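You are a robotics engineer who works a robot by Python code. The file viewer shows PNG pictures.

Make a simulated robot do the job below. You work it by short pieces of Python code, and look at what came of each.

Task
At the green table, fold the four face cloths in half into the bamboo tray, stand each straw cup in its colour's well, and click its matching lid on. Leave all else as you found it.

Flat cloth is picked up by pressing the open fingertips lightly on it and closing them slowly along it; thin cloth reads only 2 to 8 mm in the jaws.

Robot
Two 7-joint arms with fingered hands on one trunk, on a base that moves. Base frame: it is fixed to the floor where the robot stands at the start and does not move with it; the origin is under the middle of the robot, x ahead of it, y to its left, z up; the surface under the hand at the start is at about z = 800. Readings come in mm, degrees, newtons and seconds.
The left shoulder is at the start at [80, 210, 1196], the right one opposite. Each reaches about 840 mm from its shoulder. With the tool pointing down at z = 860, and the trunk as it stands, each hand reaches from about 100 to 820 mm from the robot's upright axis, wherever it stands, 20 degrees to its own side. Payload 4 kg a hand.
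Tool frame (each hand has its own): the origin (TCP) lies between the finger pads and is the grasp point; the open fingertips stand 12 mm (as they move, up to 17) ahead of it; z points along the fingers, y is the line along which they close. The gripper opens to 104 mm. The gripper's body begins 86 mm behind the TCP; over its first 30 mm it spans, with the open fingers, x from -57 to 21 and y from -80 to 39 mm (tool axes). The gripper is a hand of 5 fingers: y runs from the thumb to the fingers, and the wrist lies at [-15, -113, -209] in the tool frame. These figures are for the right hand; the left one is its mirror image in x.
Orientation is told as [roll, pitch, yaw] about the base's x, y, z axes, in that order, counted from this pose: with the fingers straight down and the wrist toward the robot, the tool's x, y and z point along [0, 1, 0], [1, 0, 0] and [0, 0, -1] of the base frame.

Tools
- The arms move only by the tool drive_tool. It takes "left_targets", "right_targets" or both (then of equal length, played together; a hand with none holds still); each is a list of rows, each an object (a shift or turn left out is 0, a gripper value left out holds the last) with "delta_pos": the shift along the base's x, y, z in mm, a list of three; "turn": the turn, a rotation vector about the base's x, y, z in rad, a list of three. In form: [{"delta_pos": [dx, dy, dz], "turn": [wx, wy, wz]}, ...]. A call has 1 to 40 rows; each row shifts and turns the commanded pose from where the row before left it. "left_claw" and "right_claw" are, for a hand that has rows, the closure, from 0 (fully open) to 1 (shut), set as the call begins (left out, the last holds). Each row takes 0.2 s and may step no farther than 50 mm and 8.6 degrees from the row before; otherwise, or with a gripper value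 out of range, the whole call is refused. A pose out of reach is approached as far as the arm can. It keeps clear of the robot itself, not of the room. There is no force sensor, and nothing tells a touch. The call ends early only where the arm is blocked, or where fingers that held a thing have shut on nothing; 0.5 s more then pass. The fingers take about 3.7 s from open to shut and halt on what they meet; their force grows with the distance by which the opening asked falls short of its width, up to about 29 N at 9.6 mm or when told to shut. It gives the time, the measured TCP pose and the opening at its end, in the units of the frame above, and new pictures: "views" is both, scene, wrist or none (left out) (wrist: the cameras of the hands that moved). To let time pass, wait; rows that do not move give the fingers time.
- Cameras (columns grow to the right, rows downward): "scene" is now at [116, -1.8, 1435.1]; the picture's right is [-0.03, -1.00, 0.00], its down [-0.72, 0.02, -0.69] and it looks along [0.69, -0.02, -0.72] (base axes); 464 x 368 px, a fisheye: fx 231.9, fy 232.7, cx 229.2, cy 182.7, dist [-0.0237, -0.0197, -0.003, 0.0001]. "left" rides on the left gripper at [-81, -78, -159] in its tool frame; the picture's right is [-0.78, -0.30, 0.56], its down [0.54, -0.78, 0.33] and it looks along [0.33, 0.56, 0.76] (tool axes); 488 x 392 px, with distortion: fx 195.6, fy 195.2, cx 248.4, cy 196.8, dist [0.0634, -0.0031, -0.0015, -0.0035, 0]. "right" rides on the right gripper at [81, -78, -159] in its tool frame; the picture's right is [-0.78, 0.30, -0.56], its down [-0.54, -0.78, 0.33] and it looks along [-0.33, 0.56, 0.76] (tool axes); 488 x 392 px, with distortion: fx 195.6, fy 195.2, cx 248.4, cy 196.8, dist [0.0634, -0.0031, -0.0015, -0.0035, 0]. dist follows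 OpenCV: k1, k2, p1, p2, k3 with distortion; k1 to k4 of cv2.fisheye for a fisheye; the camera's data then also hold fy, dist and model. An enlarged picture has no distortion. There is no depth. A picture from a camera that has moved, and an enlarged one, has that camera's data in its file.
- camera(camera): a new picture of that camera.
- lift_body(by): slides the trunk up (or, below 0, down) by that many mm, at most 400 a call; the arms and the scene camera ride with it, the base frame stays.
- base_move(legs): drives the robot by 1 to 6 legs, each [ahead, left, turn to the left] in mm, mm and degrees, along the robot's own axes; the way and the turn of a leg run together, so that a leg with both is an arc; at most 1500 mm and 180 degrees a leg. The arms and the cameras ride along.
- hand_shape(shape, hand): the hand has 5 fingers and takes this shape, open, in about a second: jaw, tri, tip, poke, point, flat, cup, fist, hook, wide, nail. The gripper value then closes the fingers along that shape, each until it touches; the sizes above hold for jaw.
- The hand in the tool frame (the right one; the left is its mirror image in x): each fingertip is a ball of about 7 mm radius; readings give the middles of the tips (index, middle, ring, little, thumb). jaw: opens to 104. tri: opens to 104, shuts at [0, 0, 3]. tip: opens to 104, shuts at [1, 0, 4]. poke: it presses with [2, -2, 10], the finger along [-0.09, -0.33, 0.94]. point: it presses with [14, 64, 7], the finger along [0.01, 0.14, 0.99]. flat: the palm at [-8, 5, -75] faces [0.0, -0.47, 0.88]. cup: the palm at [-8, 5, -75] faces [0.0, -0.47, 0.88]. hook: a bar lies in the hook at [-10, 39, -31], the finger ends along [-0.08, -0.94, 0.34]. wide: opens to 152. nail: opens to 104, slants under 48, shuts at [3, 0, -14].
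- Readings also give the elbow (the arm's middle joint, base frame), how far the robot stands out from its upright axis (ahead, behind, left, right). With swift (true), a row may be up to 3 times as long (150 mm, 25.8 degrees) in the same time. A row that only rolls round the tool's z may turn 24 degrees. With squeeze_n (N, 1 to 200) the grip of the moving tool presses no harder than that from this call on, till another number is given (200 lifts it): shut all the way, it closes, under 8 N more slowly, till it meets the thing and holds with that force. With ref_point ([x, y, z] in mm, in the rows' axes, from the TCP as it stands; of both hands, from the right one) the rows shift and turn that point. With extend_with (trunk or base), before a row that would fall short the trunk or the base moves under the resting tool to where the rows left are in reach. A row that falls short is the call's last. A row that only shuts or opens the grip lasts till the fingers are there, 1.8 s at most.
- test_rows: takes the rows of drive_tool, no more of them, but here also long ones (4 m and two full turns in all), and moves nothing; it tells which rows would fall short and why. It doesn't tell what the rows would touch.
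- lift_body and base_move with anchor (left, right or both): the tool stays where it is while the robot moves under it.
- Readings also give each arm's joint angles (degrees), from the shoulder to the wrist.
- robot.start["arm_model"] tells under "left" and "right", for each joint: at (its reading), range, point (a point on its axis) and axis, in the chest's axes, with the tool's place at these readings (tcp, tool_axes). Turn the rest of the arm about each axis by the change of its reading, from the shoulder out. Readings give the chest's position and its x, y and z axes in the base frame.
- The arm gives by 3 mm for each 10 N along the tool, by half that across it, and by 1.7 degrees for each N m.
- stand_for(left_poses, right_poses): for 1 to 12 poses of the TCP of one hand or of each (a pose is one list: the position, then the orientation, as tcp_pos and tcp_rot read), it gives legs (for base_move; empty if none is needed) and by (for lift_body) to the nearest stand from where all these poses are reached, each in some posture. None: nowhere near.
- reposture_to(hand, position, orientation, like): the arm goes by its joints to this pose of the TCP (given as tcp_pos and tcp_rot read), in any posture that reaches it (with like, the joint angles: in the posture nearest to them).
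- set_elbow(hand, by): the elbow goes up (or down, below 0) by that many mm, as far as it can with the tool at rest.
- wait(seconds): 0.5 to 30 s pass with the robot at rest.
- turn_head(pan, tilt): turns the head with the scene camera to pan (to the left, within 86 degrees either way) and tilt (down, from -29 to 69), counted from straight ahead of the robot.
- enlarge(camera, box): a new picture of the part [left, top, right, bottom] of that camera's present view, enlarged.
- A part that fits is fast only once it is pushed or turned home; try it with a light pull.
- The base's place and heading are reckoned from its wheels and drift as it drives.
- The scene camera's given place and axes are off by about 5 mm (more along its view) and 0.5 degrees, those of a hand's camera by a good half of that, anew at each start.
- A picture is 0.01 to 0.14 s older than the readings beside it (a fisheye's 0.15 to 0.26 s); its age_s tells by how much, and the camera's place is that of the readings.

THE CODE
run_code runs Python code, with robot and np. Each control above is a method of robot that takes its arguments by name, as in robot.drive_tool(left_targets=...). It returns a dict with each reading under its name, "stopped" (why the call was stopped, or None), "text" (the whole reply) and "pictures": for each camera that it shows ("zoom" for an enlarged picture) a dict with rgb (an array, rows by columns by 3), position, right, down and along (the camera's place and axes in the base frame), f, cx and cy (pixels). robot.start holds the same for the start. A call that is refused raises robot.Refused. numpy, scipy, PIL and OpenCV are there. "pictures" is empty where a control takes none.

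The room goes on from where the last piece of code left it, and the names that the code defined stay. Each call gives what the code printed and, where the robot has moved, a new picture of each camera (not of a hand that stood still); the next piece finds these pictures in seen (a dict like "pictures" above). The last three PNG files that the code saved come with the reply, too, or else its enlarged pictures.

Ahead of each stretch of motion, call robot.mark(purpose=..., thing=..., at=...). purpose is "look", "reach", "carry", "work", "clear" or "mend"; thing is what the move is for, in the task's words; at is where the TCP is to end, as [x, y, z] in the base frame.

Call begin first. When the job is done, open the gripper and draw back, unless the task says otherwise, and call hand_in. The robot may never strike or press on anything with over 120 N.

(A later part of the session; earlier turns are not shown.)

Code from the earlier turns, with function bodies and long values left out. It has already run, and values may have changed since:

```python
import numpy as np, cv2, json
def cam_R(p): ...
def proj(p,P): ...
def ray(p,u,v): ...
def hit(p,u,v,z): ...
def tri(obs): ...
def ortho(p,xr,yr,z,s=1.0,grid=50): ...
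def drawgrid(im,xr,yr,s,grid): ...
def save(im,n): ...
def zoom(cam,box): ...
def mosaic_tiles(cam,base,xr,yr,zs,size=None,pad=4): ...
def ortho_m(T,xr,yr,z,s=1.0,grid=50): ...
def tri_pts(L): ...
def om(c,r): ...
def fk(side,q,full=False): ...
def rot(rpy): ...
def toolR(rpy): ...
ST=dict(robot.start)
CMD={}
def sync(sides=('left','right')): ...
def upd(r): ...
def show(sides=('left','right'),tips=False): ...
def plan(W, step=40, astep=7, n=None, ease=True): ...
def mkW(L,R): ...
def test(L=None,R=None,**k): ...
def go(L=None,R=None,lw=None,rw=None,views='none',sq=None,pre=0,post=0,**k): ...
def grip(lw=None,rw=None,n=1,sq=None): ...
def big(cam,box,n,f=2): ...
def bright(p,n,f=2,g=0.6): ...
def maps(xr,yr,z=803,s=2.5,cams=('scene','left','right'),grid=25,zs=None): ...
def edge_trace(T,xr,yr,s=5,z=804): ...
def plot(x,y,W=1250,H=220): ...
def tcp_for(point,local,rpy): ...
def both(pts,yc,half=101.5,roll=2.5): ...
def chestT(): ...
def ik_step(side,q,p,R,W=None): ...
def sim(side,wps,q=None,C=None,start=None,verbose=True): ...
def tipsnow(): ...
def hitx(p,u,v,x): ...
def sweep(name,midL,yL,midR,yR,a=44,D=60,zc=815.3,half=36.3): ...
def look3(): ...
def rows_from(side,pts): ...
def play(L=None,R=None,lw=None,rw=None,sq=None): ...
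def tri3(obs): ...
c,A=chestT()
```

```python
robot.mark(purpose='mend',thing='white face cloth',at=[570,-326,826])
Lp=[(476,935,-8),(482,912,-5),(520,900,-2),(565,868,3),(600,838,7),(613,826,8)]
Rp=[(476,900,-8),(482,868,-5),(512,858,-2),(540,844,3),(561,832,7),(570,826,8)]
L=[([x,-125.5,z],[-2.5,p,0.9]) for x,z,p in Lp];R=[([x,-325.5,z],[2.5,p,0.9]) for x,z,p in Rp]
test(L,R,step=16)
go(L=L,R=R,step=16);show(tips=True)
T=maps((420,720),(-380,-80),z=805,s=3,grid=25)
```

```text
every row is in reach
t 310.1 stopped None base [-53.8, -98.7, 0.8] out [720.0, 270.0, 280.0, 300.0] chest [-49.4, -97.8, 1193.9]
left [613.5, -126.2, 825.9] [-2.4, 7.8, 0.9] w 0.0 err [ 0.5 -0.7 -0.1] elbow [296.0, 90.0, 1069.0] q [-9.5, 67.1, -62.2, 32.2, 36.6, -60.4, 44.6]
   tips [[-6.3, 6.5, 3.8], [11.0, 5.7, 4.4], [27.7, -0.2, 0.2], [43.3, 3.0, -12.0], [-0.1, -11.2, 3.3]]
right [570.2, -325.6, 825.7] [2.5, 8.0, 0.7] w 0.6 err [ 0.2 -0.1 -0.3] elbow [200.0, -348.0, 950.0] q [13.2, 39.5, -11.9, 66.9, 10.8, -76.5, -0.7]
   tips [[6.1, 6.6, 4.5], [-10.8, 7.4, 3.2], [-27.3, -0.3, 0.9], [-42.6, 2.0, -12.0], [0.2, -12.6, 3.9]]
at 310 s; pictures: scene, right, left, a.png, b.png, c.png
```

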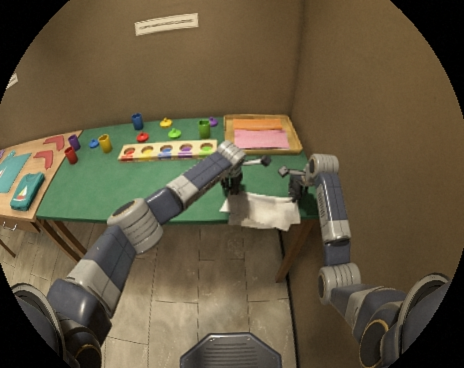

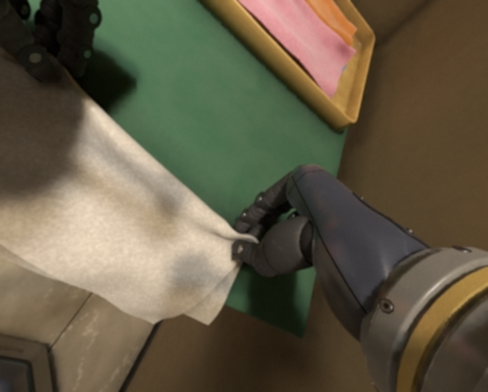

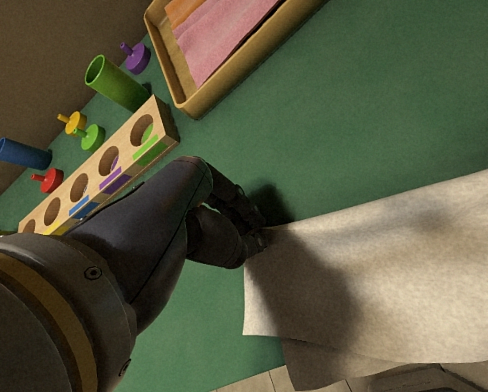

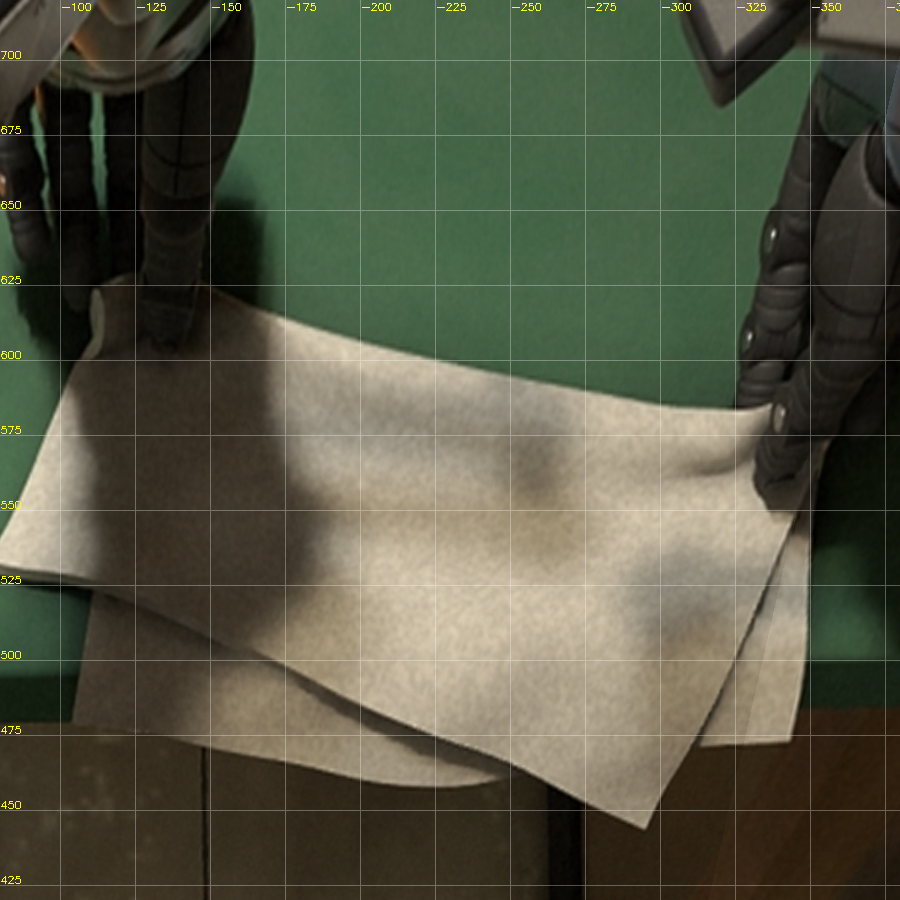

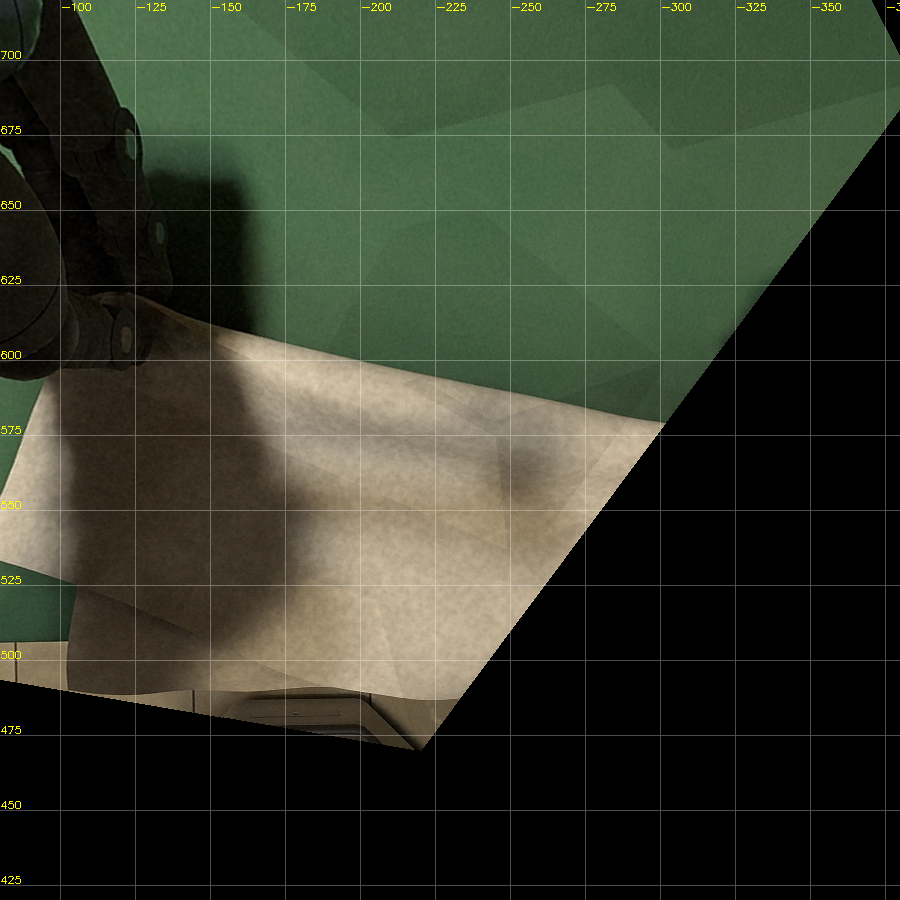

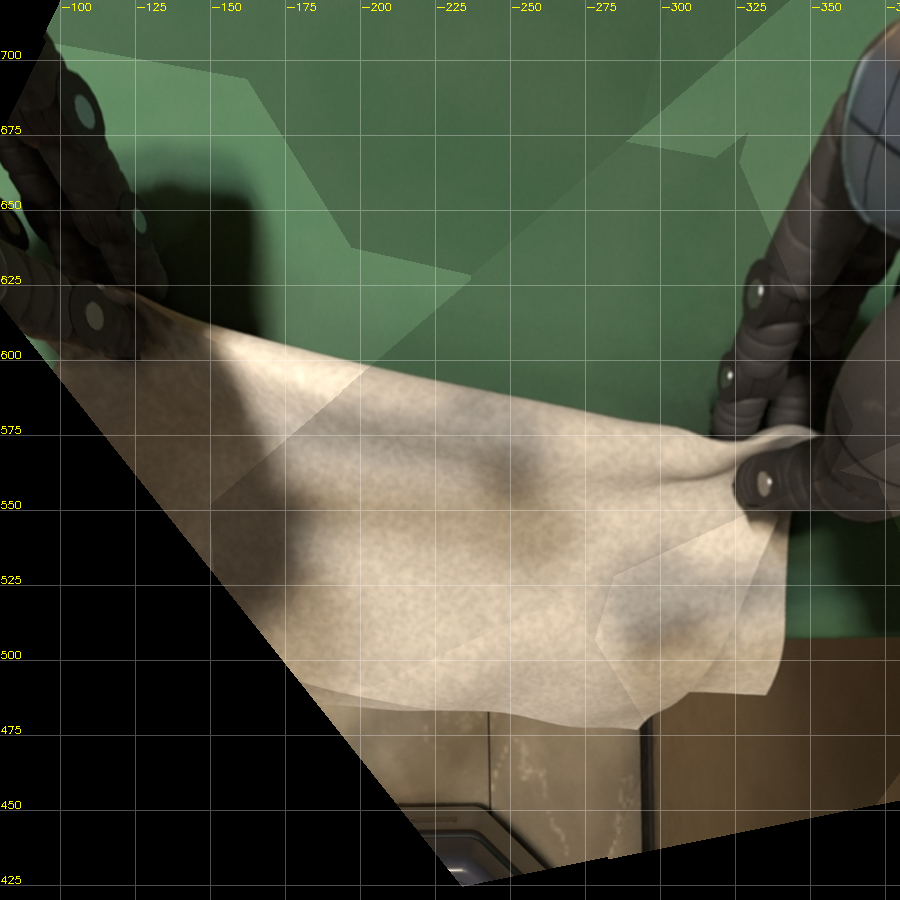

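```python
robot.mark(purpose='mend',thing='white face cloth',at=[558,-305,831.5])
go(L=[([618,-125.5,828],[-2.5,3,0.9])],R=[([578,-325.5,828],[2.5,3,0.9])],lw=50,rw=50,n=5)
rl,rr=[-7,-22,0.9],[7,-22,0.9]
TH=[0,-33,3]
pL=tcp_for([560,-124,815],TH,rl);pR=tcp_for([526,-303,815],TH,rr);print(pL,pR)
go(L=[([615,-125,850],[-4,-6,0.9]),(pL+[0,0,14],rl)],R=[([576,-320,850],[4,-6,0.9]),(pR+[0,0,14],rr)],step=16);show(tips=True)
T=maps((420,720),(-370,-70),z=806,s=3,grid=25)
```

```text
[ 589.5 -123.2  830.1] [ 555.5 -302.9  830.1]
t 312.9 stopped None base [-53.8, -98.7, 0.8] out [690.0, 270.0, 340.0, 300.0] chest [-50.5, -97.4, 1194.4]
left [589.4, -122.9, 844.0] [-7.1, -21.8, 1.0] w 48.0 err [-0.1  0.3 -0.1] elbow [246.0, 171.0, 1000.0] q [8.6, 50.6, -76.3, 68.3, -5.5, -54.0, 78.0]
   tips [[-6.1, 31.8, 3.7], [10.3, 32.5, 4.2], [28.1, 32.8, 0.2], [41.9, 35.3, -12.4], [-0.7, -33.0, 3.4]]
right [555.8, -303.2, 844.0] [6.9, -21.9, 0.8] w 49.2 err [ 0.3 -0.3 -0.1] elbow [87.0, -325.0, 900.0] q [15.9, 15.4, -10.5, 89.3, 16.6, -46.4, -8.0]
   tips [[6.2, 32.0, 4.1], [-10.5, 31.7, 4.5], [-27.0, 31.7, 0.9], [-43.4, 34.2, -11.4], [-1.8, -32.8, 3.0]]
at 313 s; pictures: scene, right, left, a.png, b.png, c.png
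```

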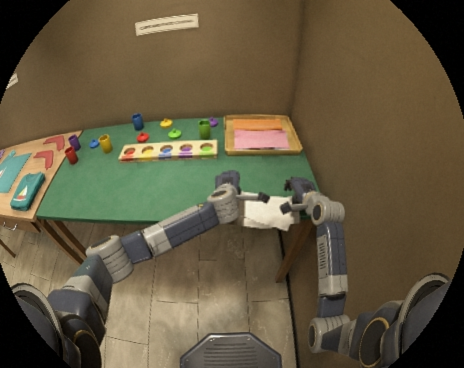

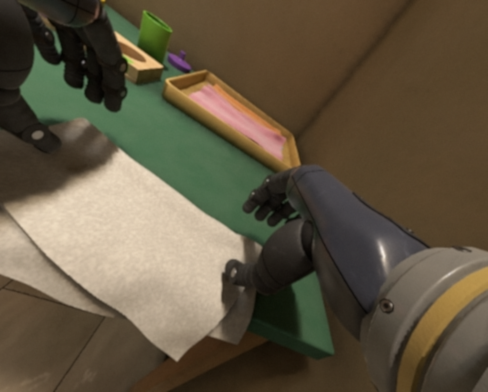

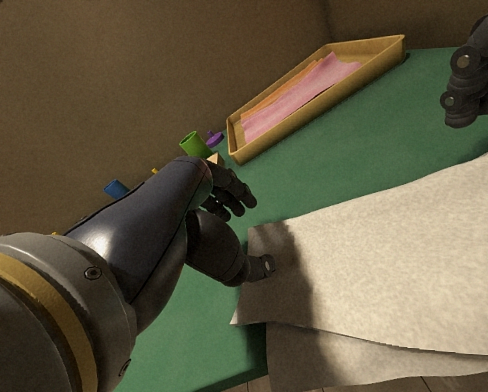

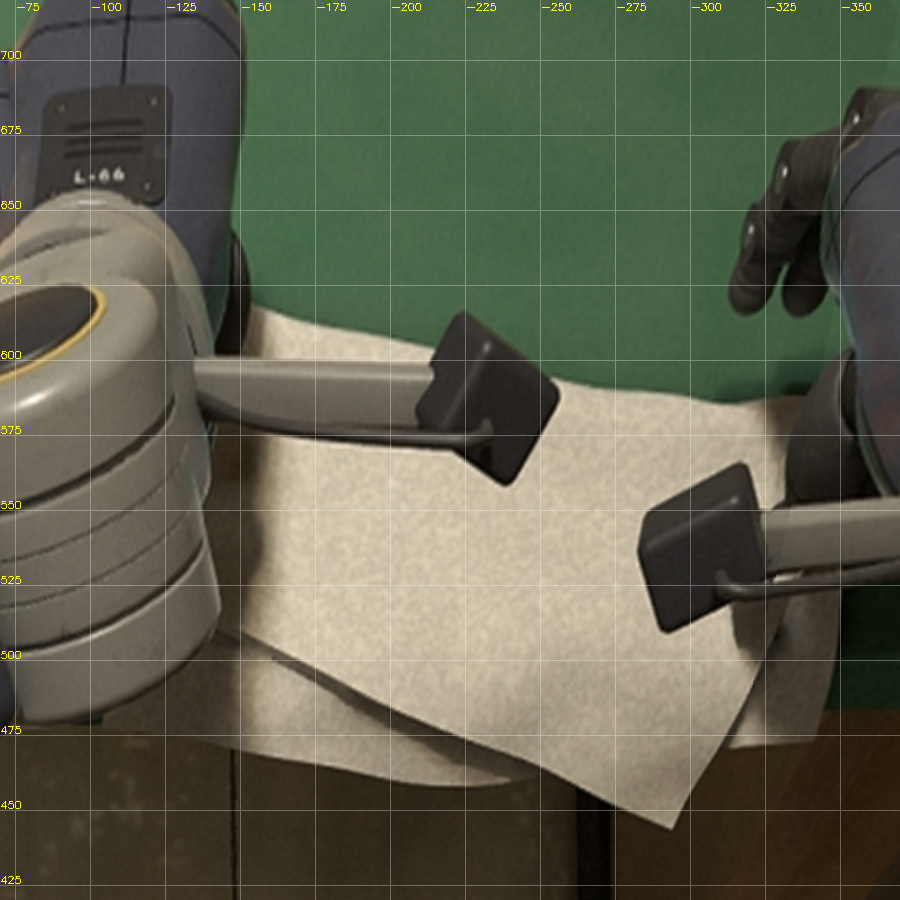

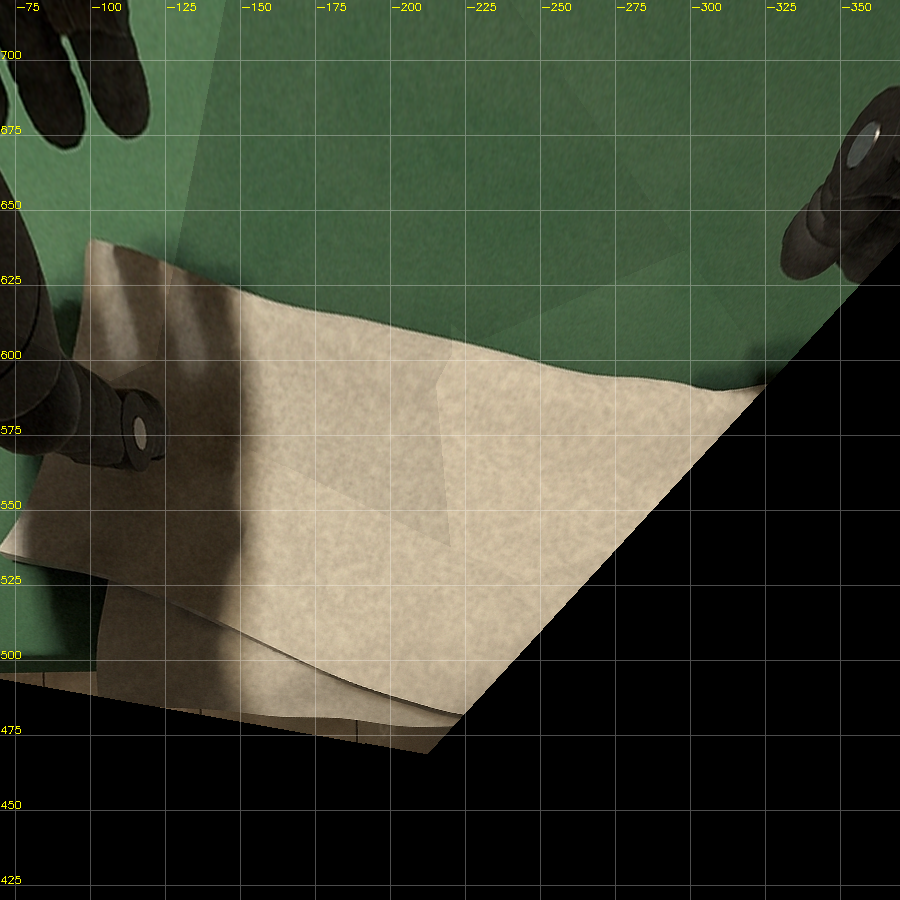

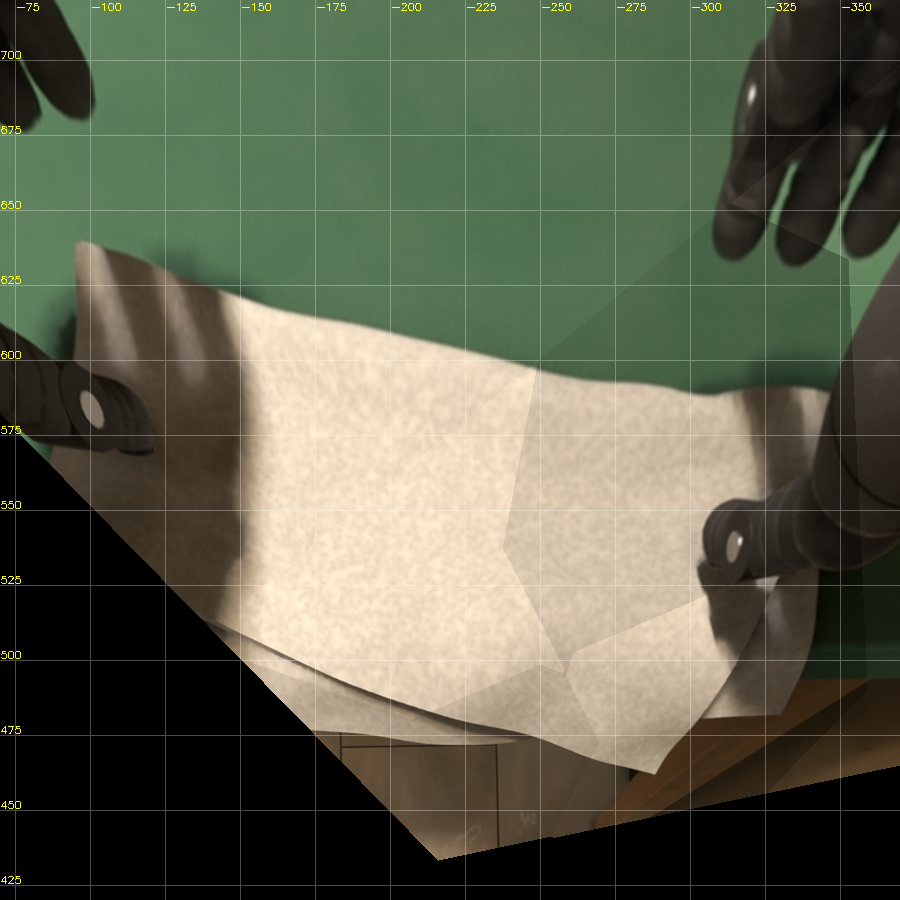

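```python
robot.mark(purpose='mend',thing='white face cloth',at=list(pR+[20,-9,0]))
go(L=[(pL+[0,0,-0.3],None)],R=[(pR+[0,0,-0.3],None)],n=3)
go(L=[(pL+[-20,-10,-0.3],None)],R=[(pR+[20,-9,-0.3],None)],n=4);show(tips=True)
T=maps((420,720),(-370,-70),z=806,s=3,grid=25)
```

```text
t 316.2 stopped None base [-53.8, -98.7, 0.8] out [680.0, 270.0, 330.0, 310.0] chest [-50.4, -97.2, 1194.4]
left [570.7, -133.0, 830.4] [-7.1, -21.8, 1.0] w 50.1 err [1.2 0.2 0.6] elbow [239.0, 167.0, 992.0] q [8.0, 48.3, -77.8, 69.6, -8.7, -55.6, 80.9]
   tips [[-6.1, 31.8, 3.7], [10.3, 32.5, 4.2], [28.1, 32.8, 0.2], [41.9, 35.3, -12.4], [-0.1, -34.6, 3.6]]
right [575.9, -311.7, 829.7] [7.0, -22.0, 0.8] w 49.2 err [ 0.4  0.2 -0.1] elbow [102.0, -330.0, 904.0] q [16.3, 18.4, -10.4, 82.7, 18.9, -43.0, -10.4]
   tips [[6.2, 32.0, 4.1], [-10.5, 31.7, 4.5], [-27.0, 31.7, 0.9], [-43.4, 34.2, -11.4], [-0.2, -31.9, 2.8]]
at 316 s; pictures: scene, right, left, a.png, b.png, c.png
```

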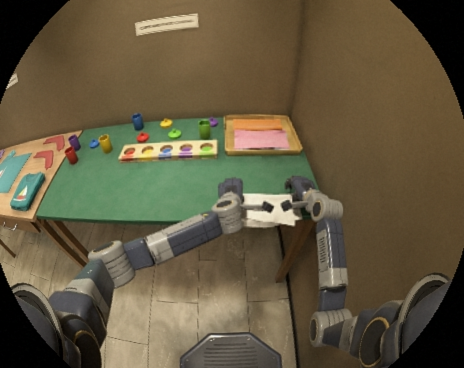

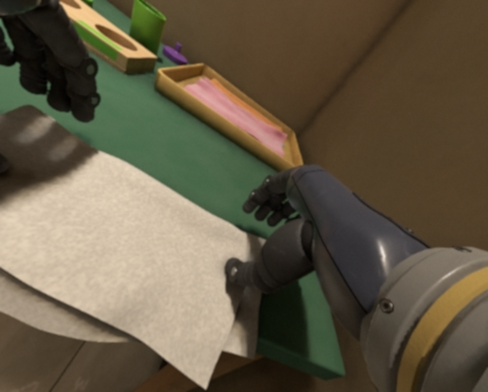

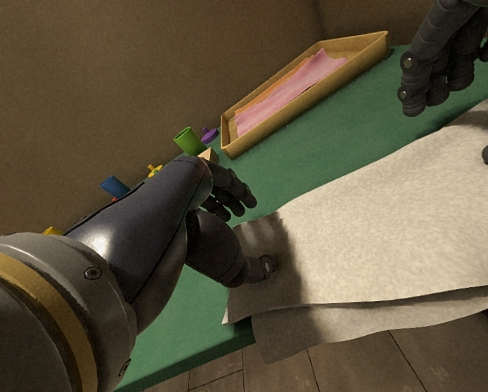

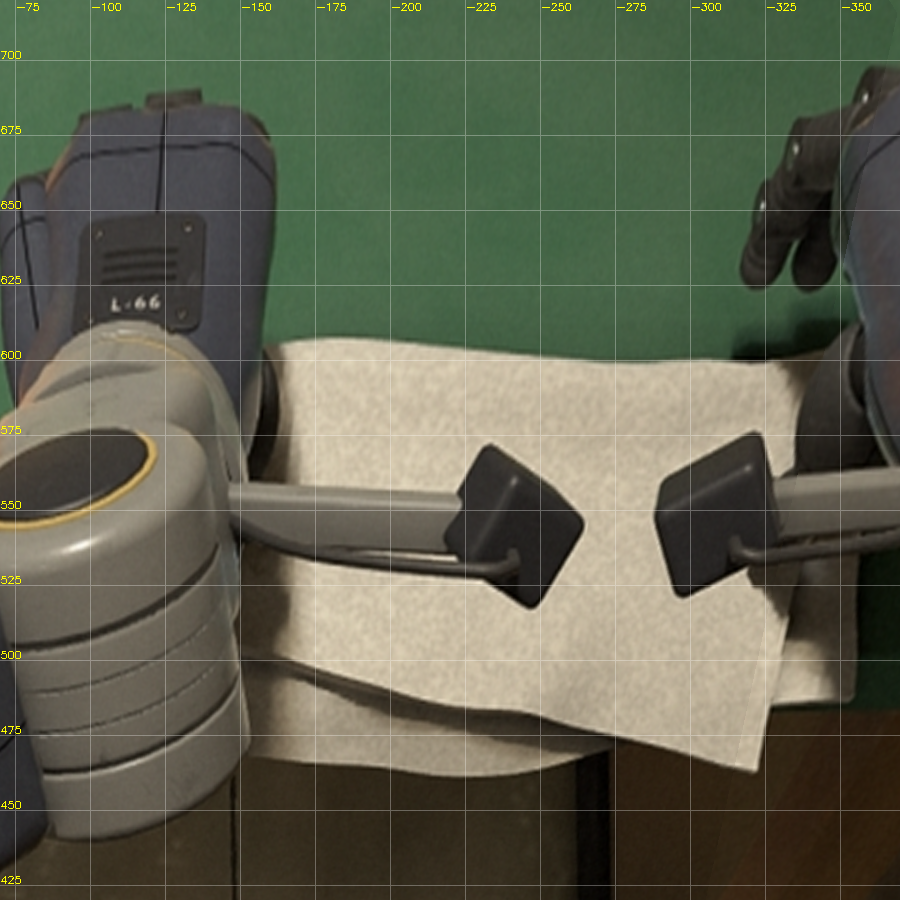

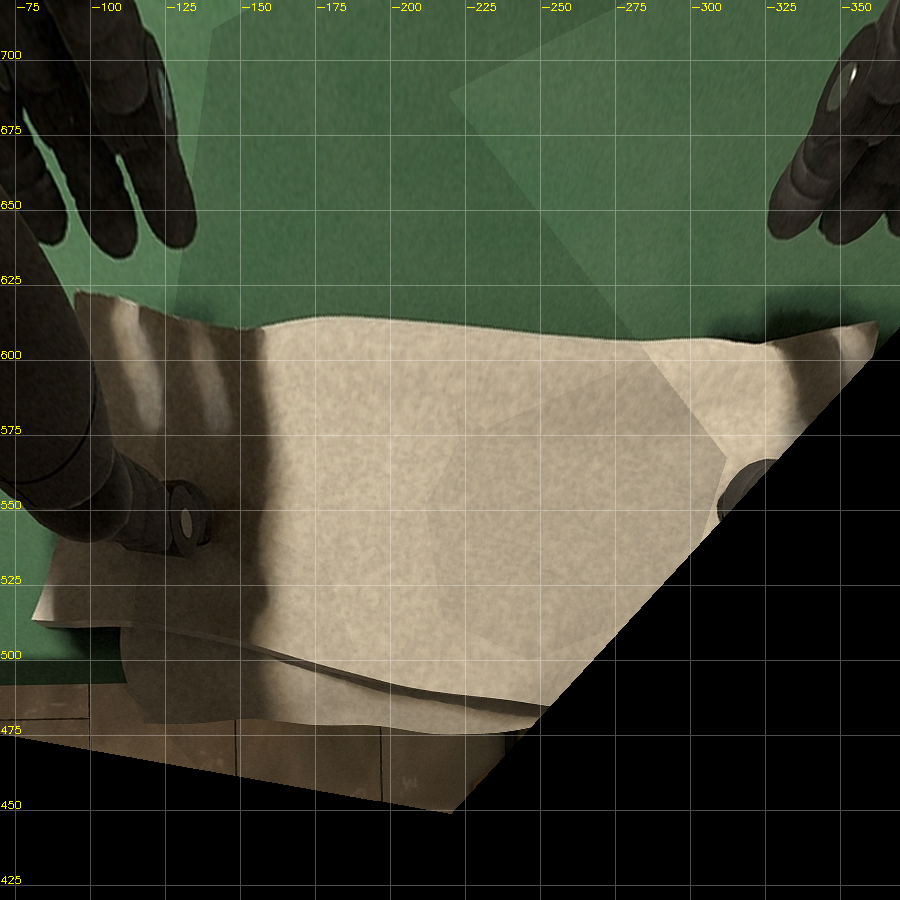

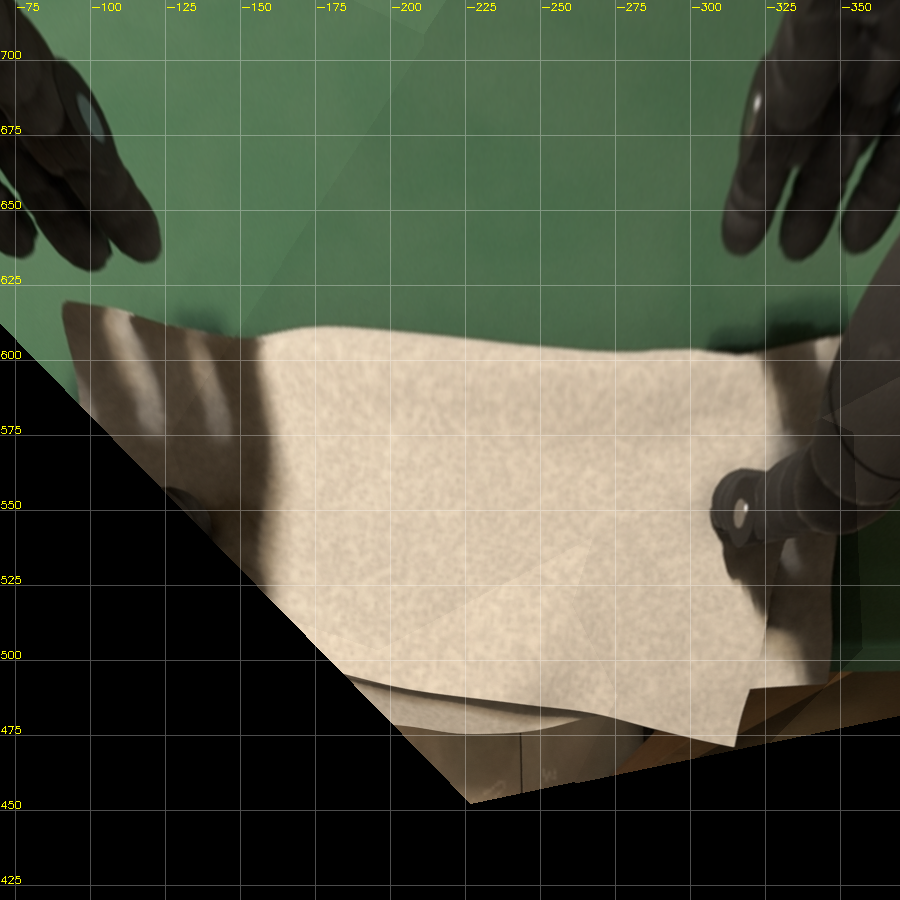

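```python
robot.mark(purpose='mend',thing='white face cloth',at=list(pR+[30,-9,0]))
go(L=[(pL+[-48,-8,-0.3],None)],R=[(pR+[30,-11,-0.3],None)],n=5)
go(L=[(pL+[-50,-4,22],[-6,-24,0.9]),([480,-98,868],[-2.5,-34,0.9])],R=[(pR+[26,-11,22],[6,-24,0.9]),([480,-305,868],[2.5,-34,0.9])],lw=30,rw=30,step=20);show(tips=True)
T=maps((420,720),(-370,-70),z=804,s=3,grid=25)
```

```text
t 319.8 stopped None base [-53.8, -98.7, 0.8] out [570.0, 270.0, 370.0, 290.0] chest [-51.4, -97.1, 1193.9]
left [480.8, -98.7, 868.4] [-2.7, -33.9, 0.8] w 30.6 err [ 0.8 -0.7  0.4] elbow [178.0, 209.0, 954.0] q [24.5, 36.7, -93.4, 94.5, -32.6, -70.5, 83.6]
   tips [[-5.3, 22.7, 4.7], [10.6, 22.3, 4.3], [28.4, 21.8, 0.0], [43.2, 25.1, -10.8], [0.2, -22.9, 2.0]]
right [480.2, -304.8, 868.3] [2.7, -34.2, 0.8] w 29.7 err [0.2 0.2 0.3] elbow [-19.0, -295.0, 897.0] q [17.1, -5.8, -9.3, 107.3, 17.7, -32.0, -17.0]
   tips [[6.3, 21.9, 3.7], [-10.6, 22.6, 4.2], [-27.7, 22.0, 1.8], [-44.0, 25.3, -11.8], [0.2, -22.1, 3.1]]
at 320 s; pictures: scene, right, left, a.png, b.png, c.png
```

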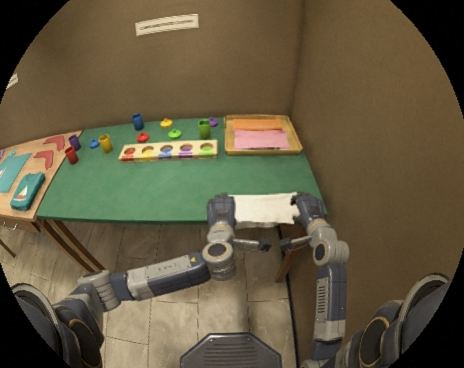

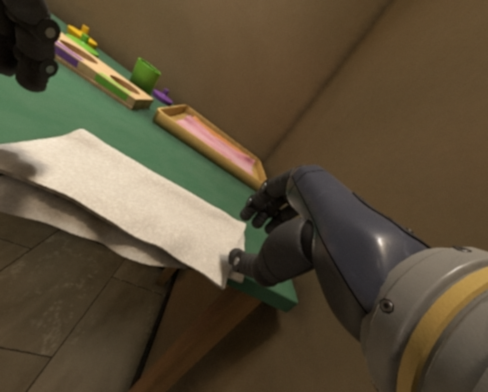

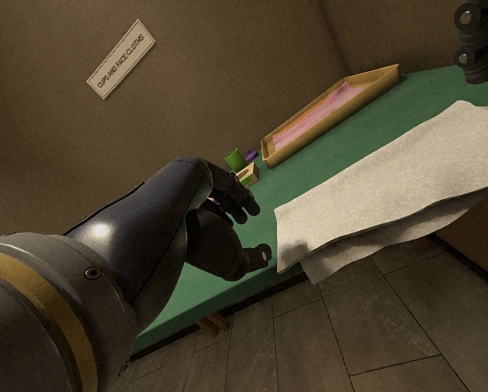

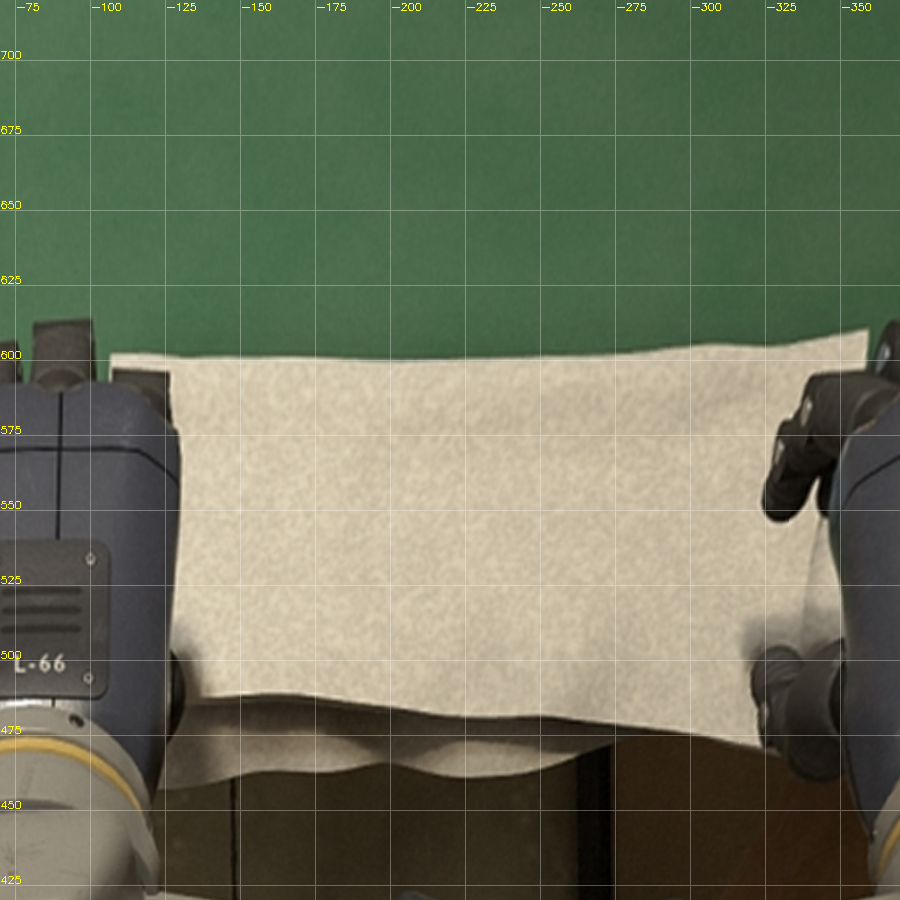

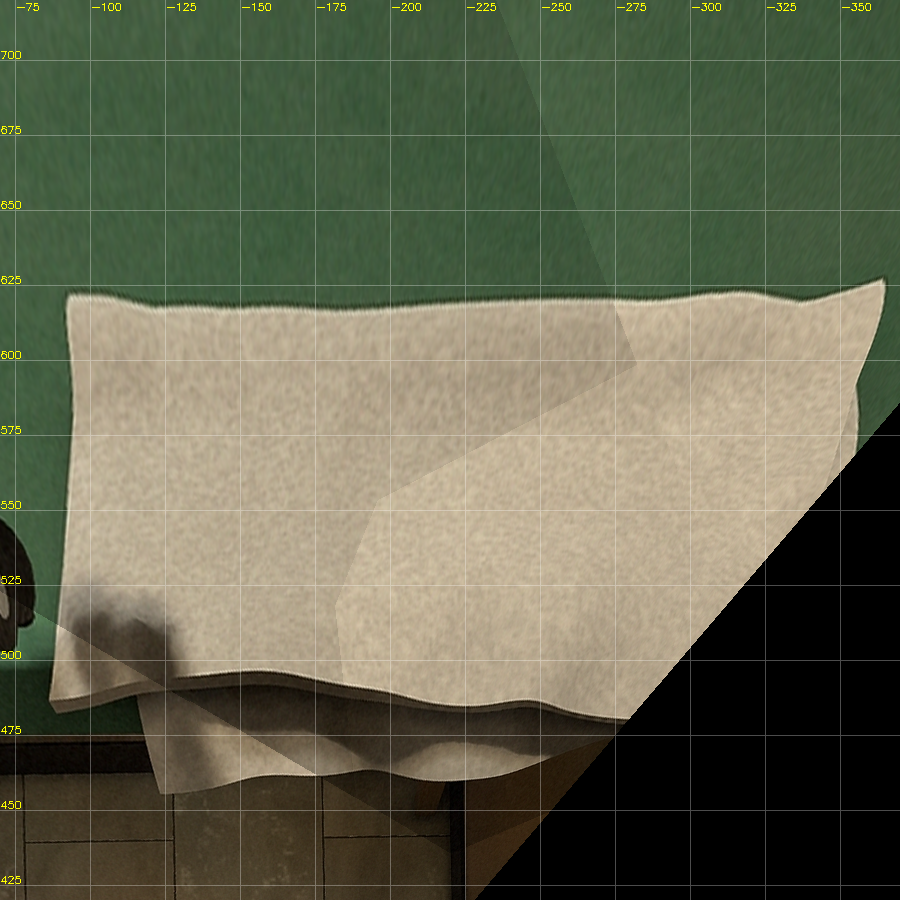

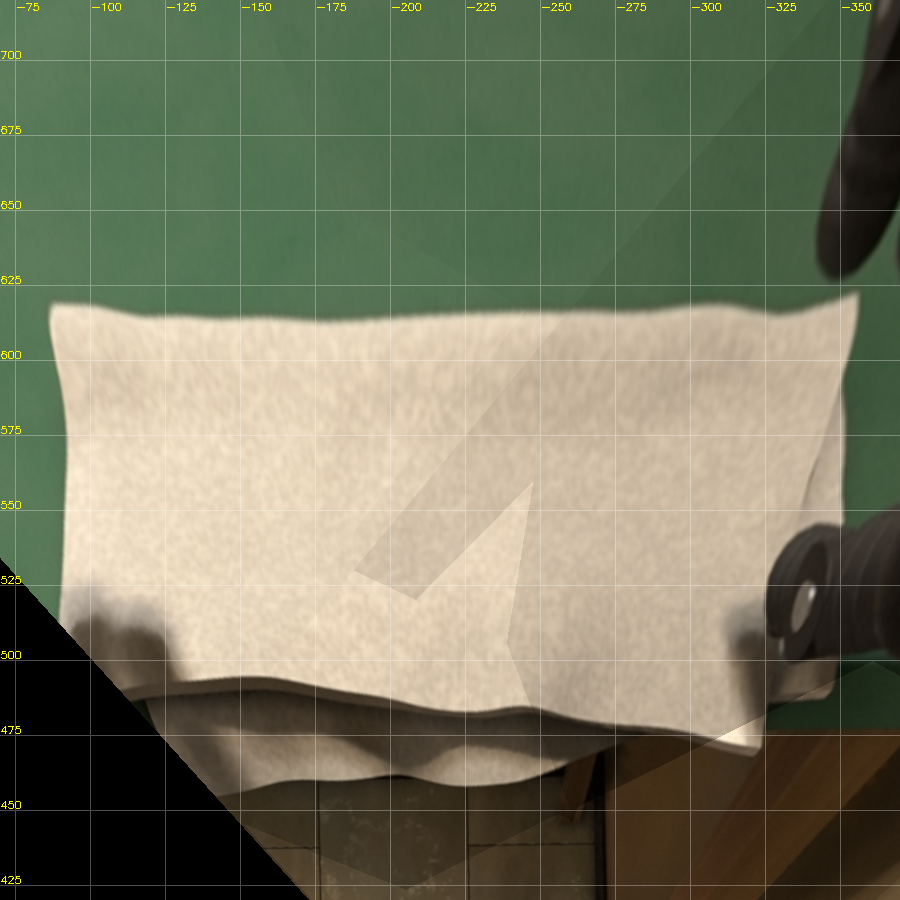

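```python
robot.mark(purpose='reach',thing='white face cloth',at=[450,-319,805])
L=[([450,-99,905],[-2.5,-46,0.9])];R=[([450,-318,902],[2.5,-46,0.9])]
sim('right',R);test(L,R,step=16)
go(L=L,R=R,lw=42,rw=48,step=16);show()
r=upd(robot.lift_body(by=-98));sync();show(tips=True)
ps,pl,pr=look3()
zl=zoom('left',[230,150,370,290]);zr=zoom('right',[120,150,280,290]);zs=zoom('scene',[215,165,325,250])
bright(zl,'a',2,0.6);bright(zr,'b',2,0.7);bright(zs,'c',2,0.8)
```

```text
right [ 450 -318  902] q [ 11.5 -15.4   0.5 112.1  46.3 -19.7 -44.4] elbow [ -68.2 -287.9  909.9] wrist [ 221.7 -345.8  965.1] err 0.0
every row is in reach
t 321.0 stopped None base [-53.8, -98.7, 0.8] out [540.0, 270.0, 370.0, 300.0] chest [-51.8, -97.2, 1193.9]
left [450.7, -99.1, 905.3] [-2.7, -46.1, 1.2] w 41.7 err [ 0.7 -0.1  0.3] elbow [164.0, 216.0, 948.0] q [28.8, 34.2, -103.6, 99.8, -49.8, -76.3, 89.6]
right [450.2, -317.7, 901.4] [2.2, -46.0, 1.0] w 47.7 err [ 0.2  0.3 -0.6] elbow [-70.0, -289.0, 911.0] q [10.2, -15.8, 1.5, 112.4, 45.8, -19.2, -43.9]
t 322.7 stopped None base [-53.8, -98.7, 0.8] out [540.0, 270.0, 370.0, 300.0] chest [-51.9, -97.2, 1095.9]
left [450.1, -99.8, 808.4] [-2.7, -46.0, 1.1] w 41.7 err [0. 0. 0.] elbow [165.0, 216.0, 851.0] q [28.5, 34.4, -103.5, 100.0, -49.5, -76.5, 89.4]
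   tips [[-5.6, 27.9, 4.0], [10.9, 28.5, 3.4], [27.8, 27.5, -0.8], [43.0, 30.5, -11.8], [0.0, -28.6, 2.5]]
right [450.0, -317.8, 804.5] [2.2, -46.0, 1.0] w 47.7 err [0. 0. 0.] elbow [-69.0, -285.0, 813.0] q [12.8, -15.7, -0.4, 112.6, 46.3, -19.9, -44.8]
   tips [[6.3, 31.4, 4.0], [-10.4, 30.9, 3.5], [-27.7, 31.8, 0.4], [-42.3, 32.5, -11.8], [0.2, -31.7, 3.1]]
at 323 s; pictures: scene, right, left, a.png, b.png, c.png
```

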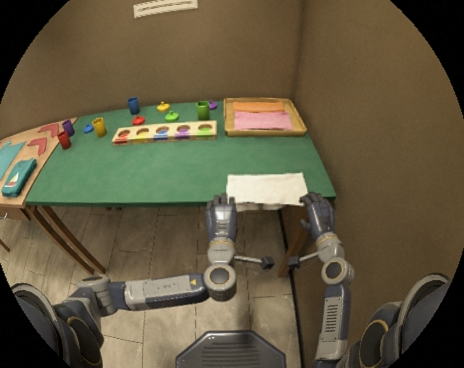

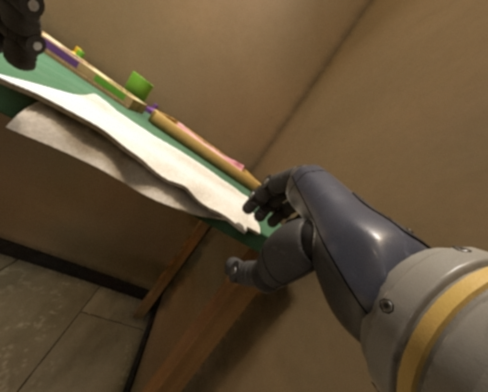

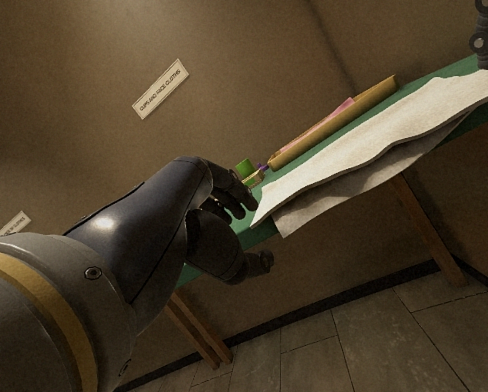

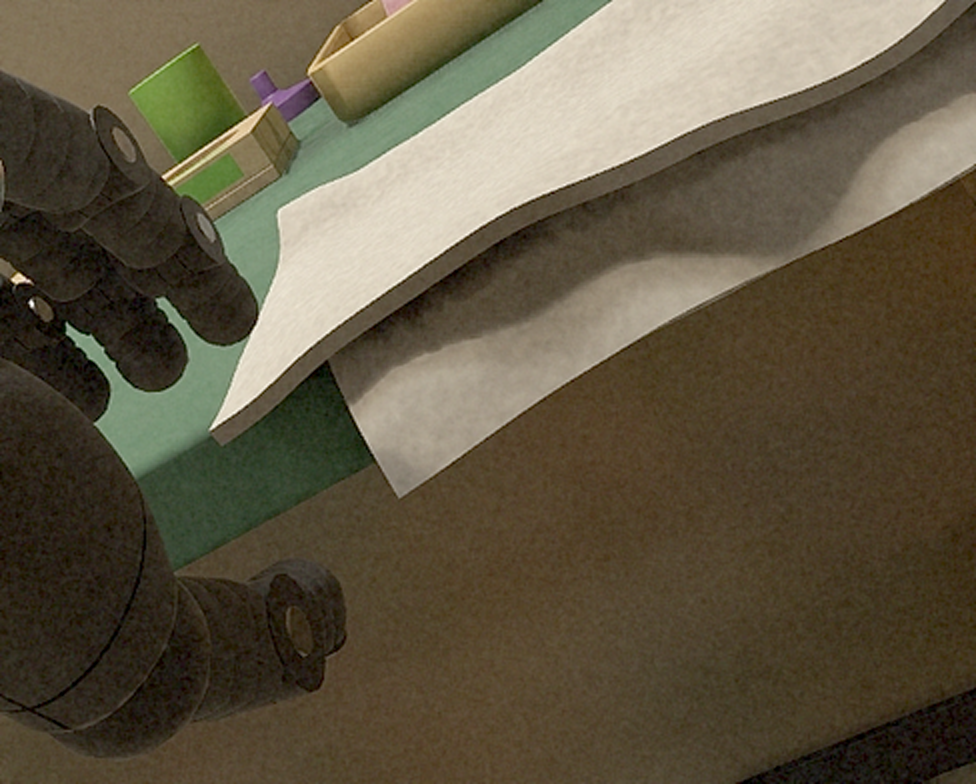

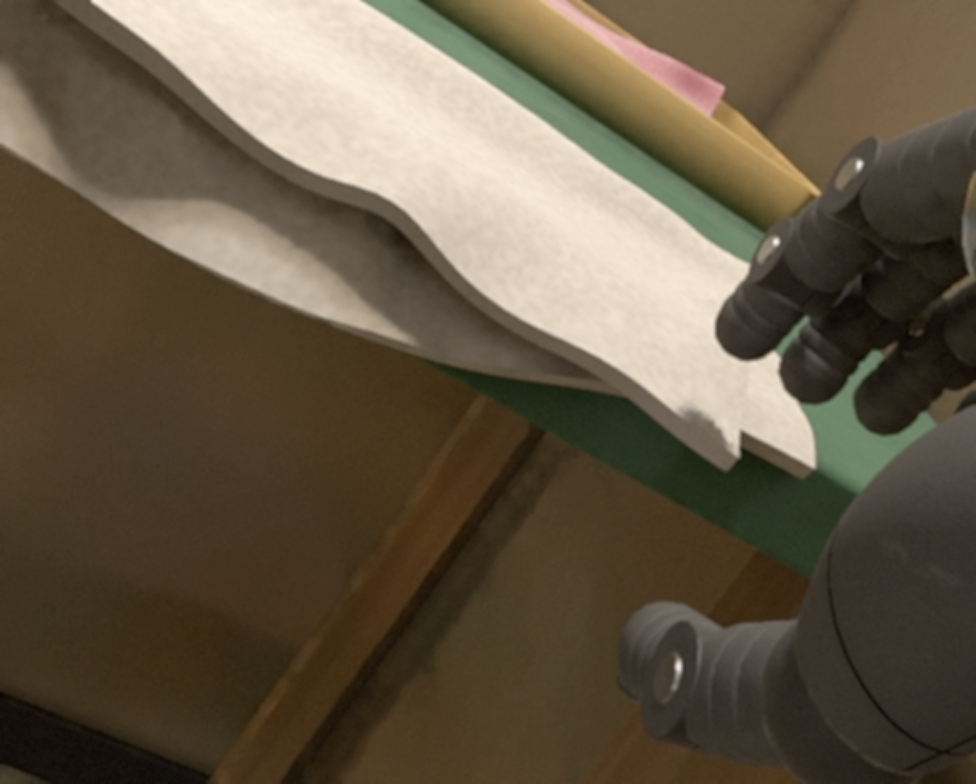

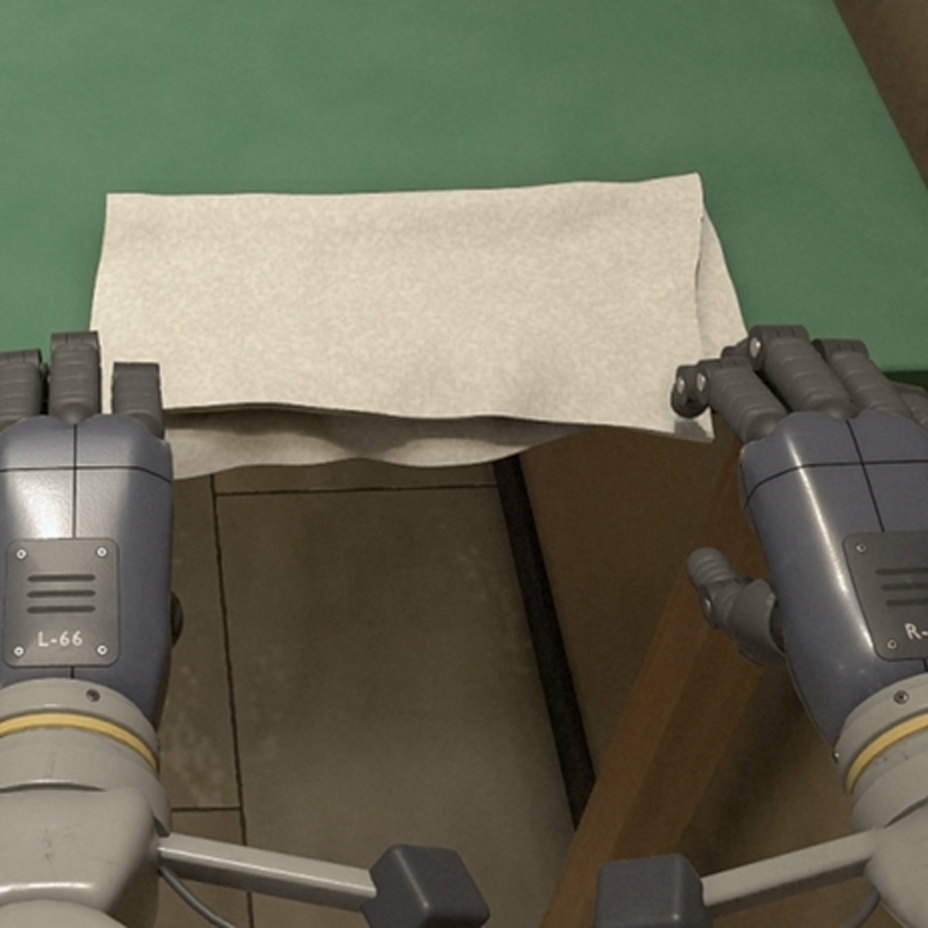

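```python
def rp(p,u,v): return (p,np.array(p['position'],float)+200*ray(p,u/2,v/2))
def cp(T): 
    t=T[0]
    return t if isinstance(t,dict) else t[0]
oL,oR=cp(T['left']),cp(T['right']);print(oL['position'],oR['position'],zl['position'],zr['position'])
print('top-right',tri3([rp(zr,738,458),(oR,[471,-323.5,804])]),tri3([rp(zr,738,458),rp(zs,713,438)]))
print('bot-right',tri3([rp(zr,815,468),(oR,[489,-348,804])]))
print('top-left',tri3([rp(zl,210,430),(oL,[487,-86.5,804])]))
print('bot-left',tri3([rp(zl,401,497),(oL,[455,-123,804])]))
print('edge r',hit(zr,850/2,492/2,800),'edge l',hit(zl,160/2,463/2,800),'scene',hit(zs,900/2,371/2,800))
print('edge r old', tri3([rp(zr,850,492),(oR,[498,-358,804])]))
# check of the scene camera against the thumb tip
thR=np.array(ST['right_tcp_pos'])+toolR(ST['right_tcp_rot'])@np.array([0.2,-31.7,3.1]);print(thR,proj(zs,thR)*2,proj(zr,thR)*2)
thL=np.array(ST['left_tcp_pos'])+toolR(ST['left_tcp_rot'])@np.array([0,-28.6,2.5]);print(thL,proj(zl,thL)*2)
```

```text
[ 325.5 -174.2  959.8] [ 323.1 -232.9  959.4] [ 279.4 -176.3  865.1] [ 277.5 -245.5  861.4]
top-right (array([ 476.7, -327.4,  798. ]), [0.4, 0.4]) (array([ 473.9, -330.2,  799.1]), [3.2, 3.2])
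bot-right (array([ 493.6, -351.1,  799.7]), [0.1, 0.1])
top-left (array([487.1, -86.4, 803.9]), [0.1, 0.1])
bot-left (array([ 479.7, -113.8,  774.3]), [0.5, 0.5])
edge r [ 490.4 -359.7  800. ] edge l [497.8 -67.1 800. ] scene [ 503.8 -414.2  800. ]
edge r old (array([ 508.5, -367.5,  794.5]), [1.7, 1.7])
[ 430.2 -317.8  779.6] [687.5 563.7] [664.4 647.3]
[ 432.  -100.3  786.1] [282.  624.5]
at 323 s; pictures: none, as the robot has not moved
```

```python
robot.mark(purpose='reach',thing='white face cloth',at=[486,-318.5,812])
go(L=[([507.5,-97,808.3],[-2.5,-46,0.9])],R=[([502.5,-318,803.6],[2.5,-46,0.9])],step=14);show(tips=True)
zl=zoom('left',[230,170,350,290]);zr=zoom('right',[150,170,280,290])
bright(zl,'a',2,0.6);bright(zr,'b',2,0.7)
```

```text
t 324.5 stopped None base [-53.8, -98.7, 0.8] out [600.0, 270.0, 370.0, 300.0] chest [-51.5, -97.2, 1096.0]
left [507.7, -96.8, 808.0] [-2.7, -46.0, 1.2] w 41.7 err [ 0.2  0.2 -0.3] elbow [186.0, 210.0, 862.0] q [23.7, 38.4, -94.2, 91.9, -44.8, -69.0, 90.5]
   tips [[-5.6, 27.9, 4.0], [10.9, 28.5, 3.4], [27.8, 27.5, -0.8], [43.0, 30.5, -11.8], [0.0, -28.6, 2.5]]
right [502.4, -317.5, 802.6] [2.9, -45.9, 0.6] w 47.7 err [-0.1  0.5 -1. ] elbow [-16.0, -296.0, 799.0] q [14.7, -5.1, -4.4, 104.3, 37.4, -20.4, -35.6]
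   tips [[6.3, 31.4, 4.0], [-10.4, 30.9, 3.5], [-27.7, 31.8, 0.4], [-42.3, 32.5, -11.8], [0.2, -31.7, 3.1]]
at 325 s; pictures: scene, right, left, a.png, b.png
```

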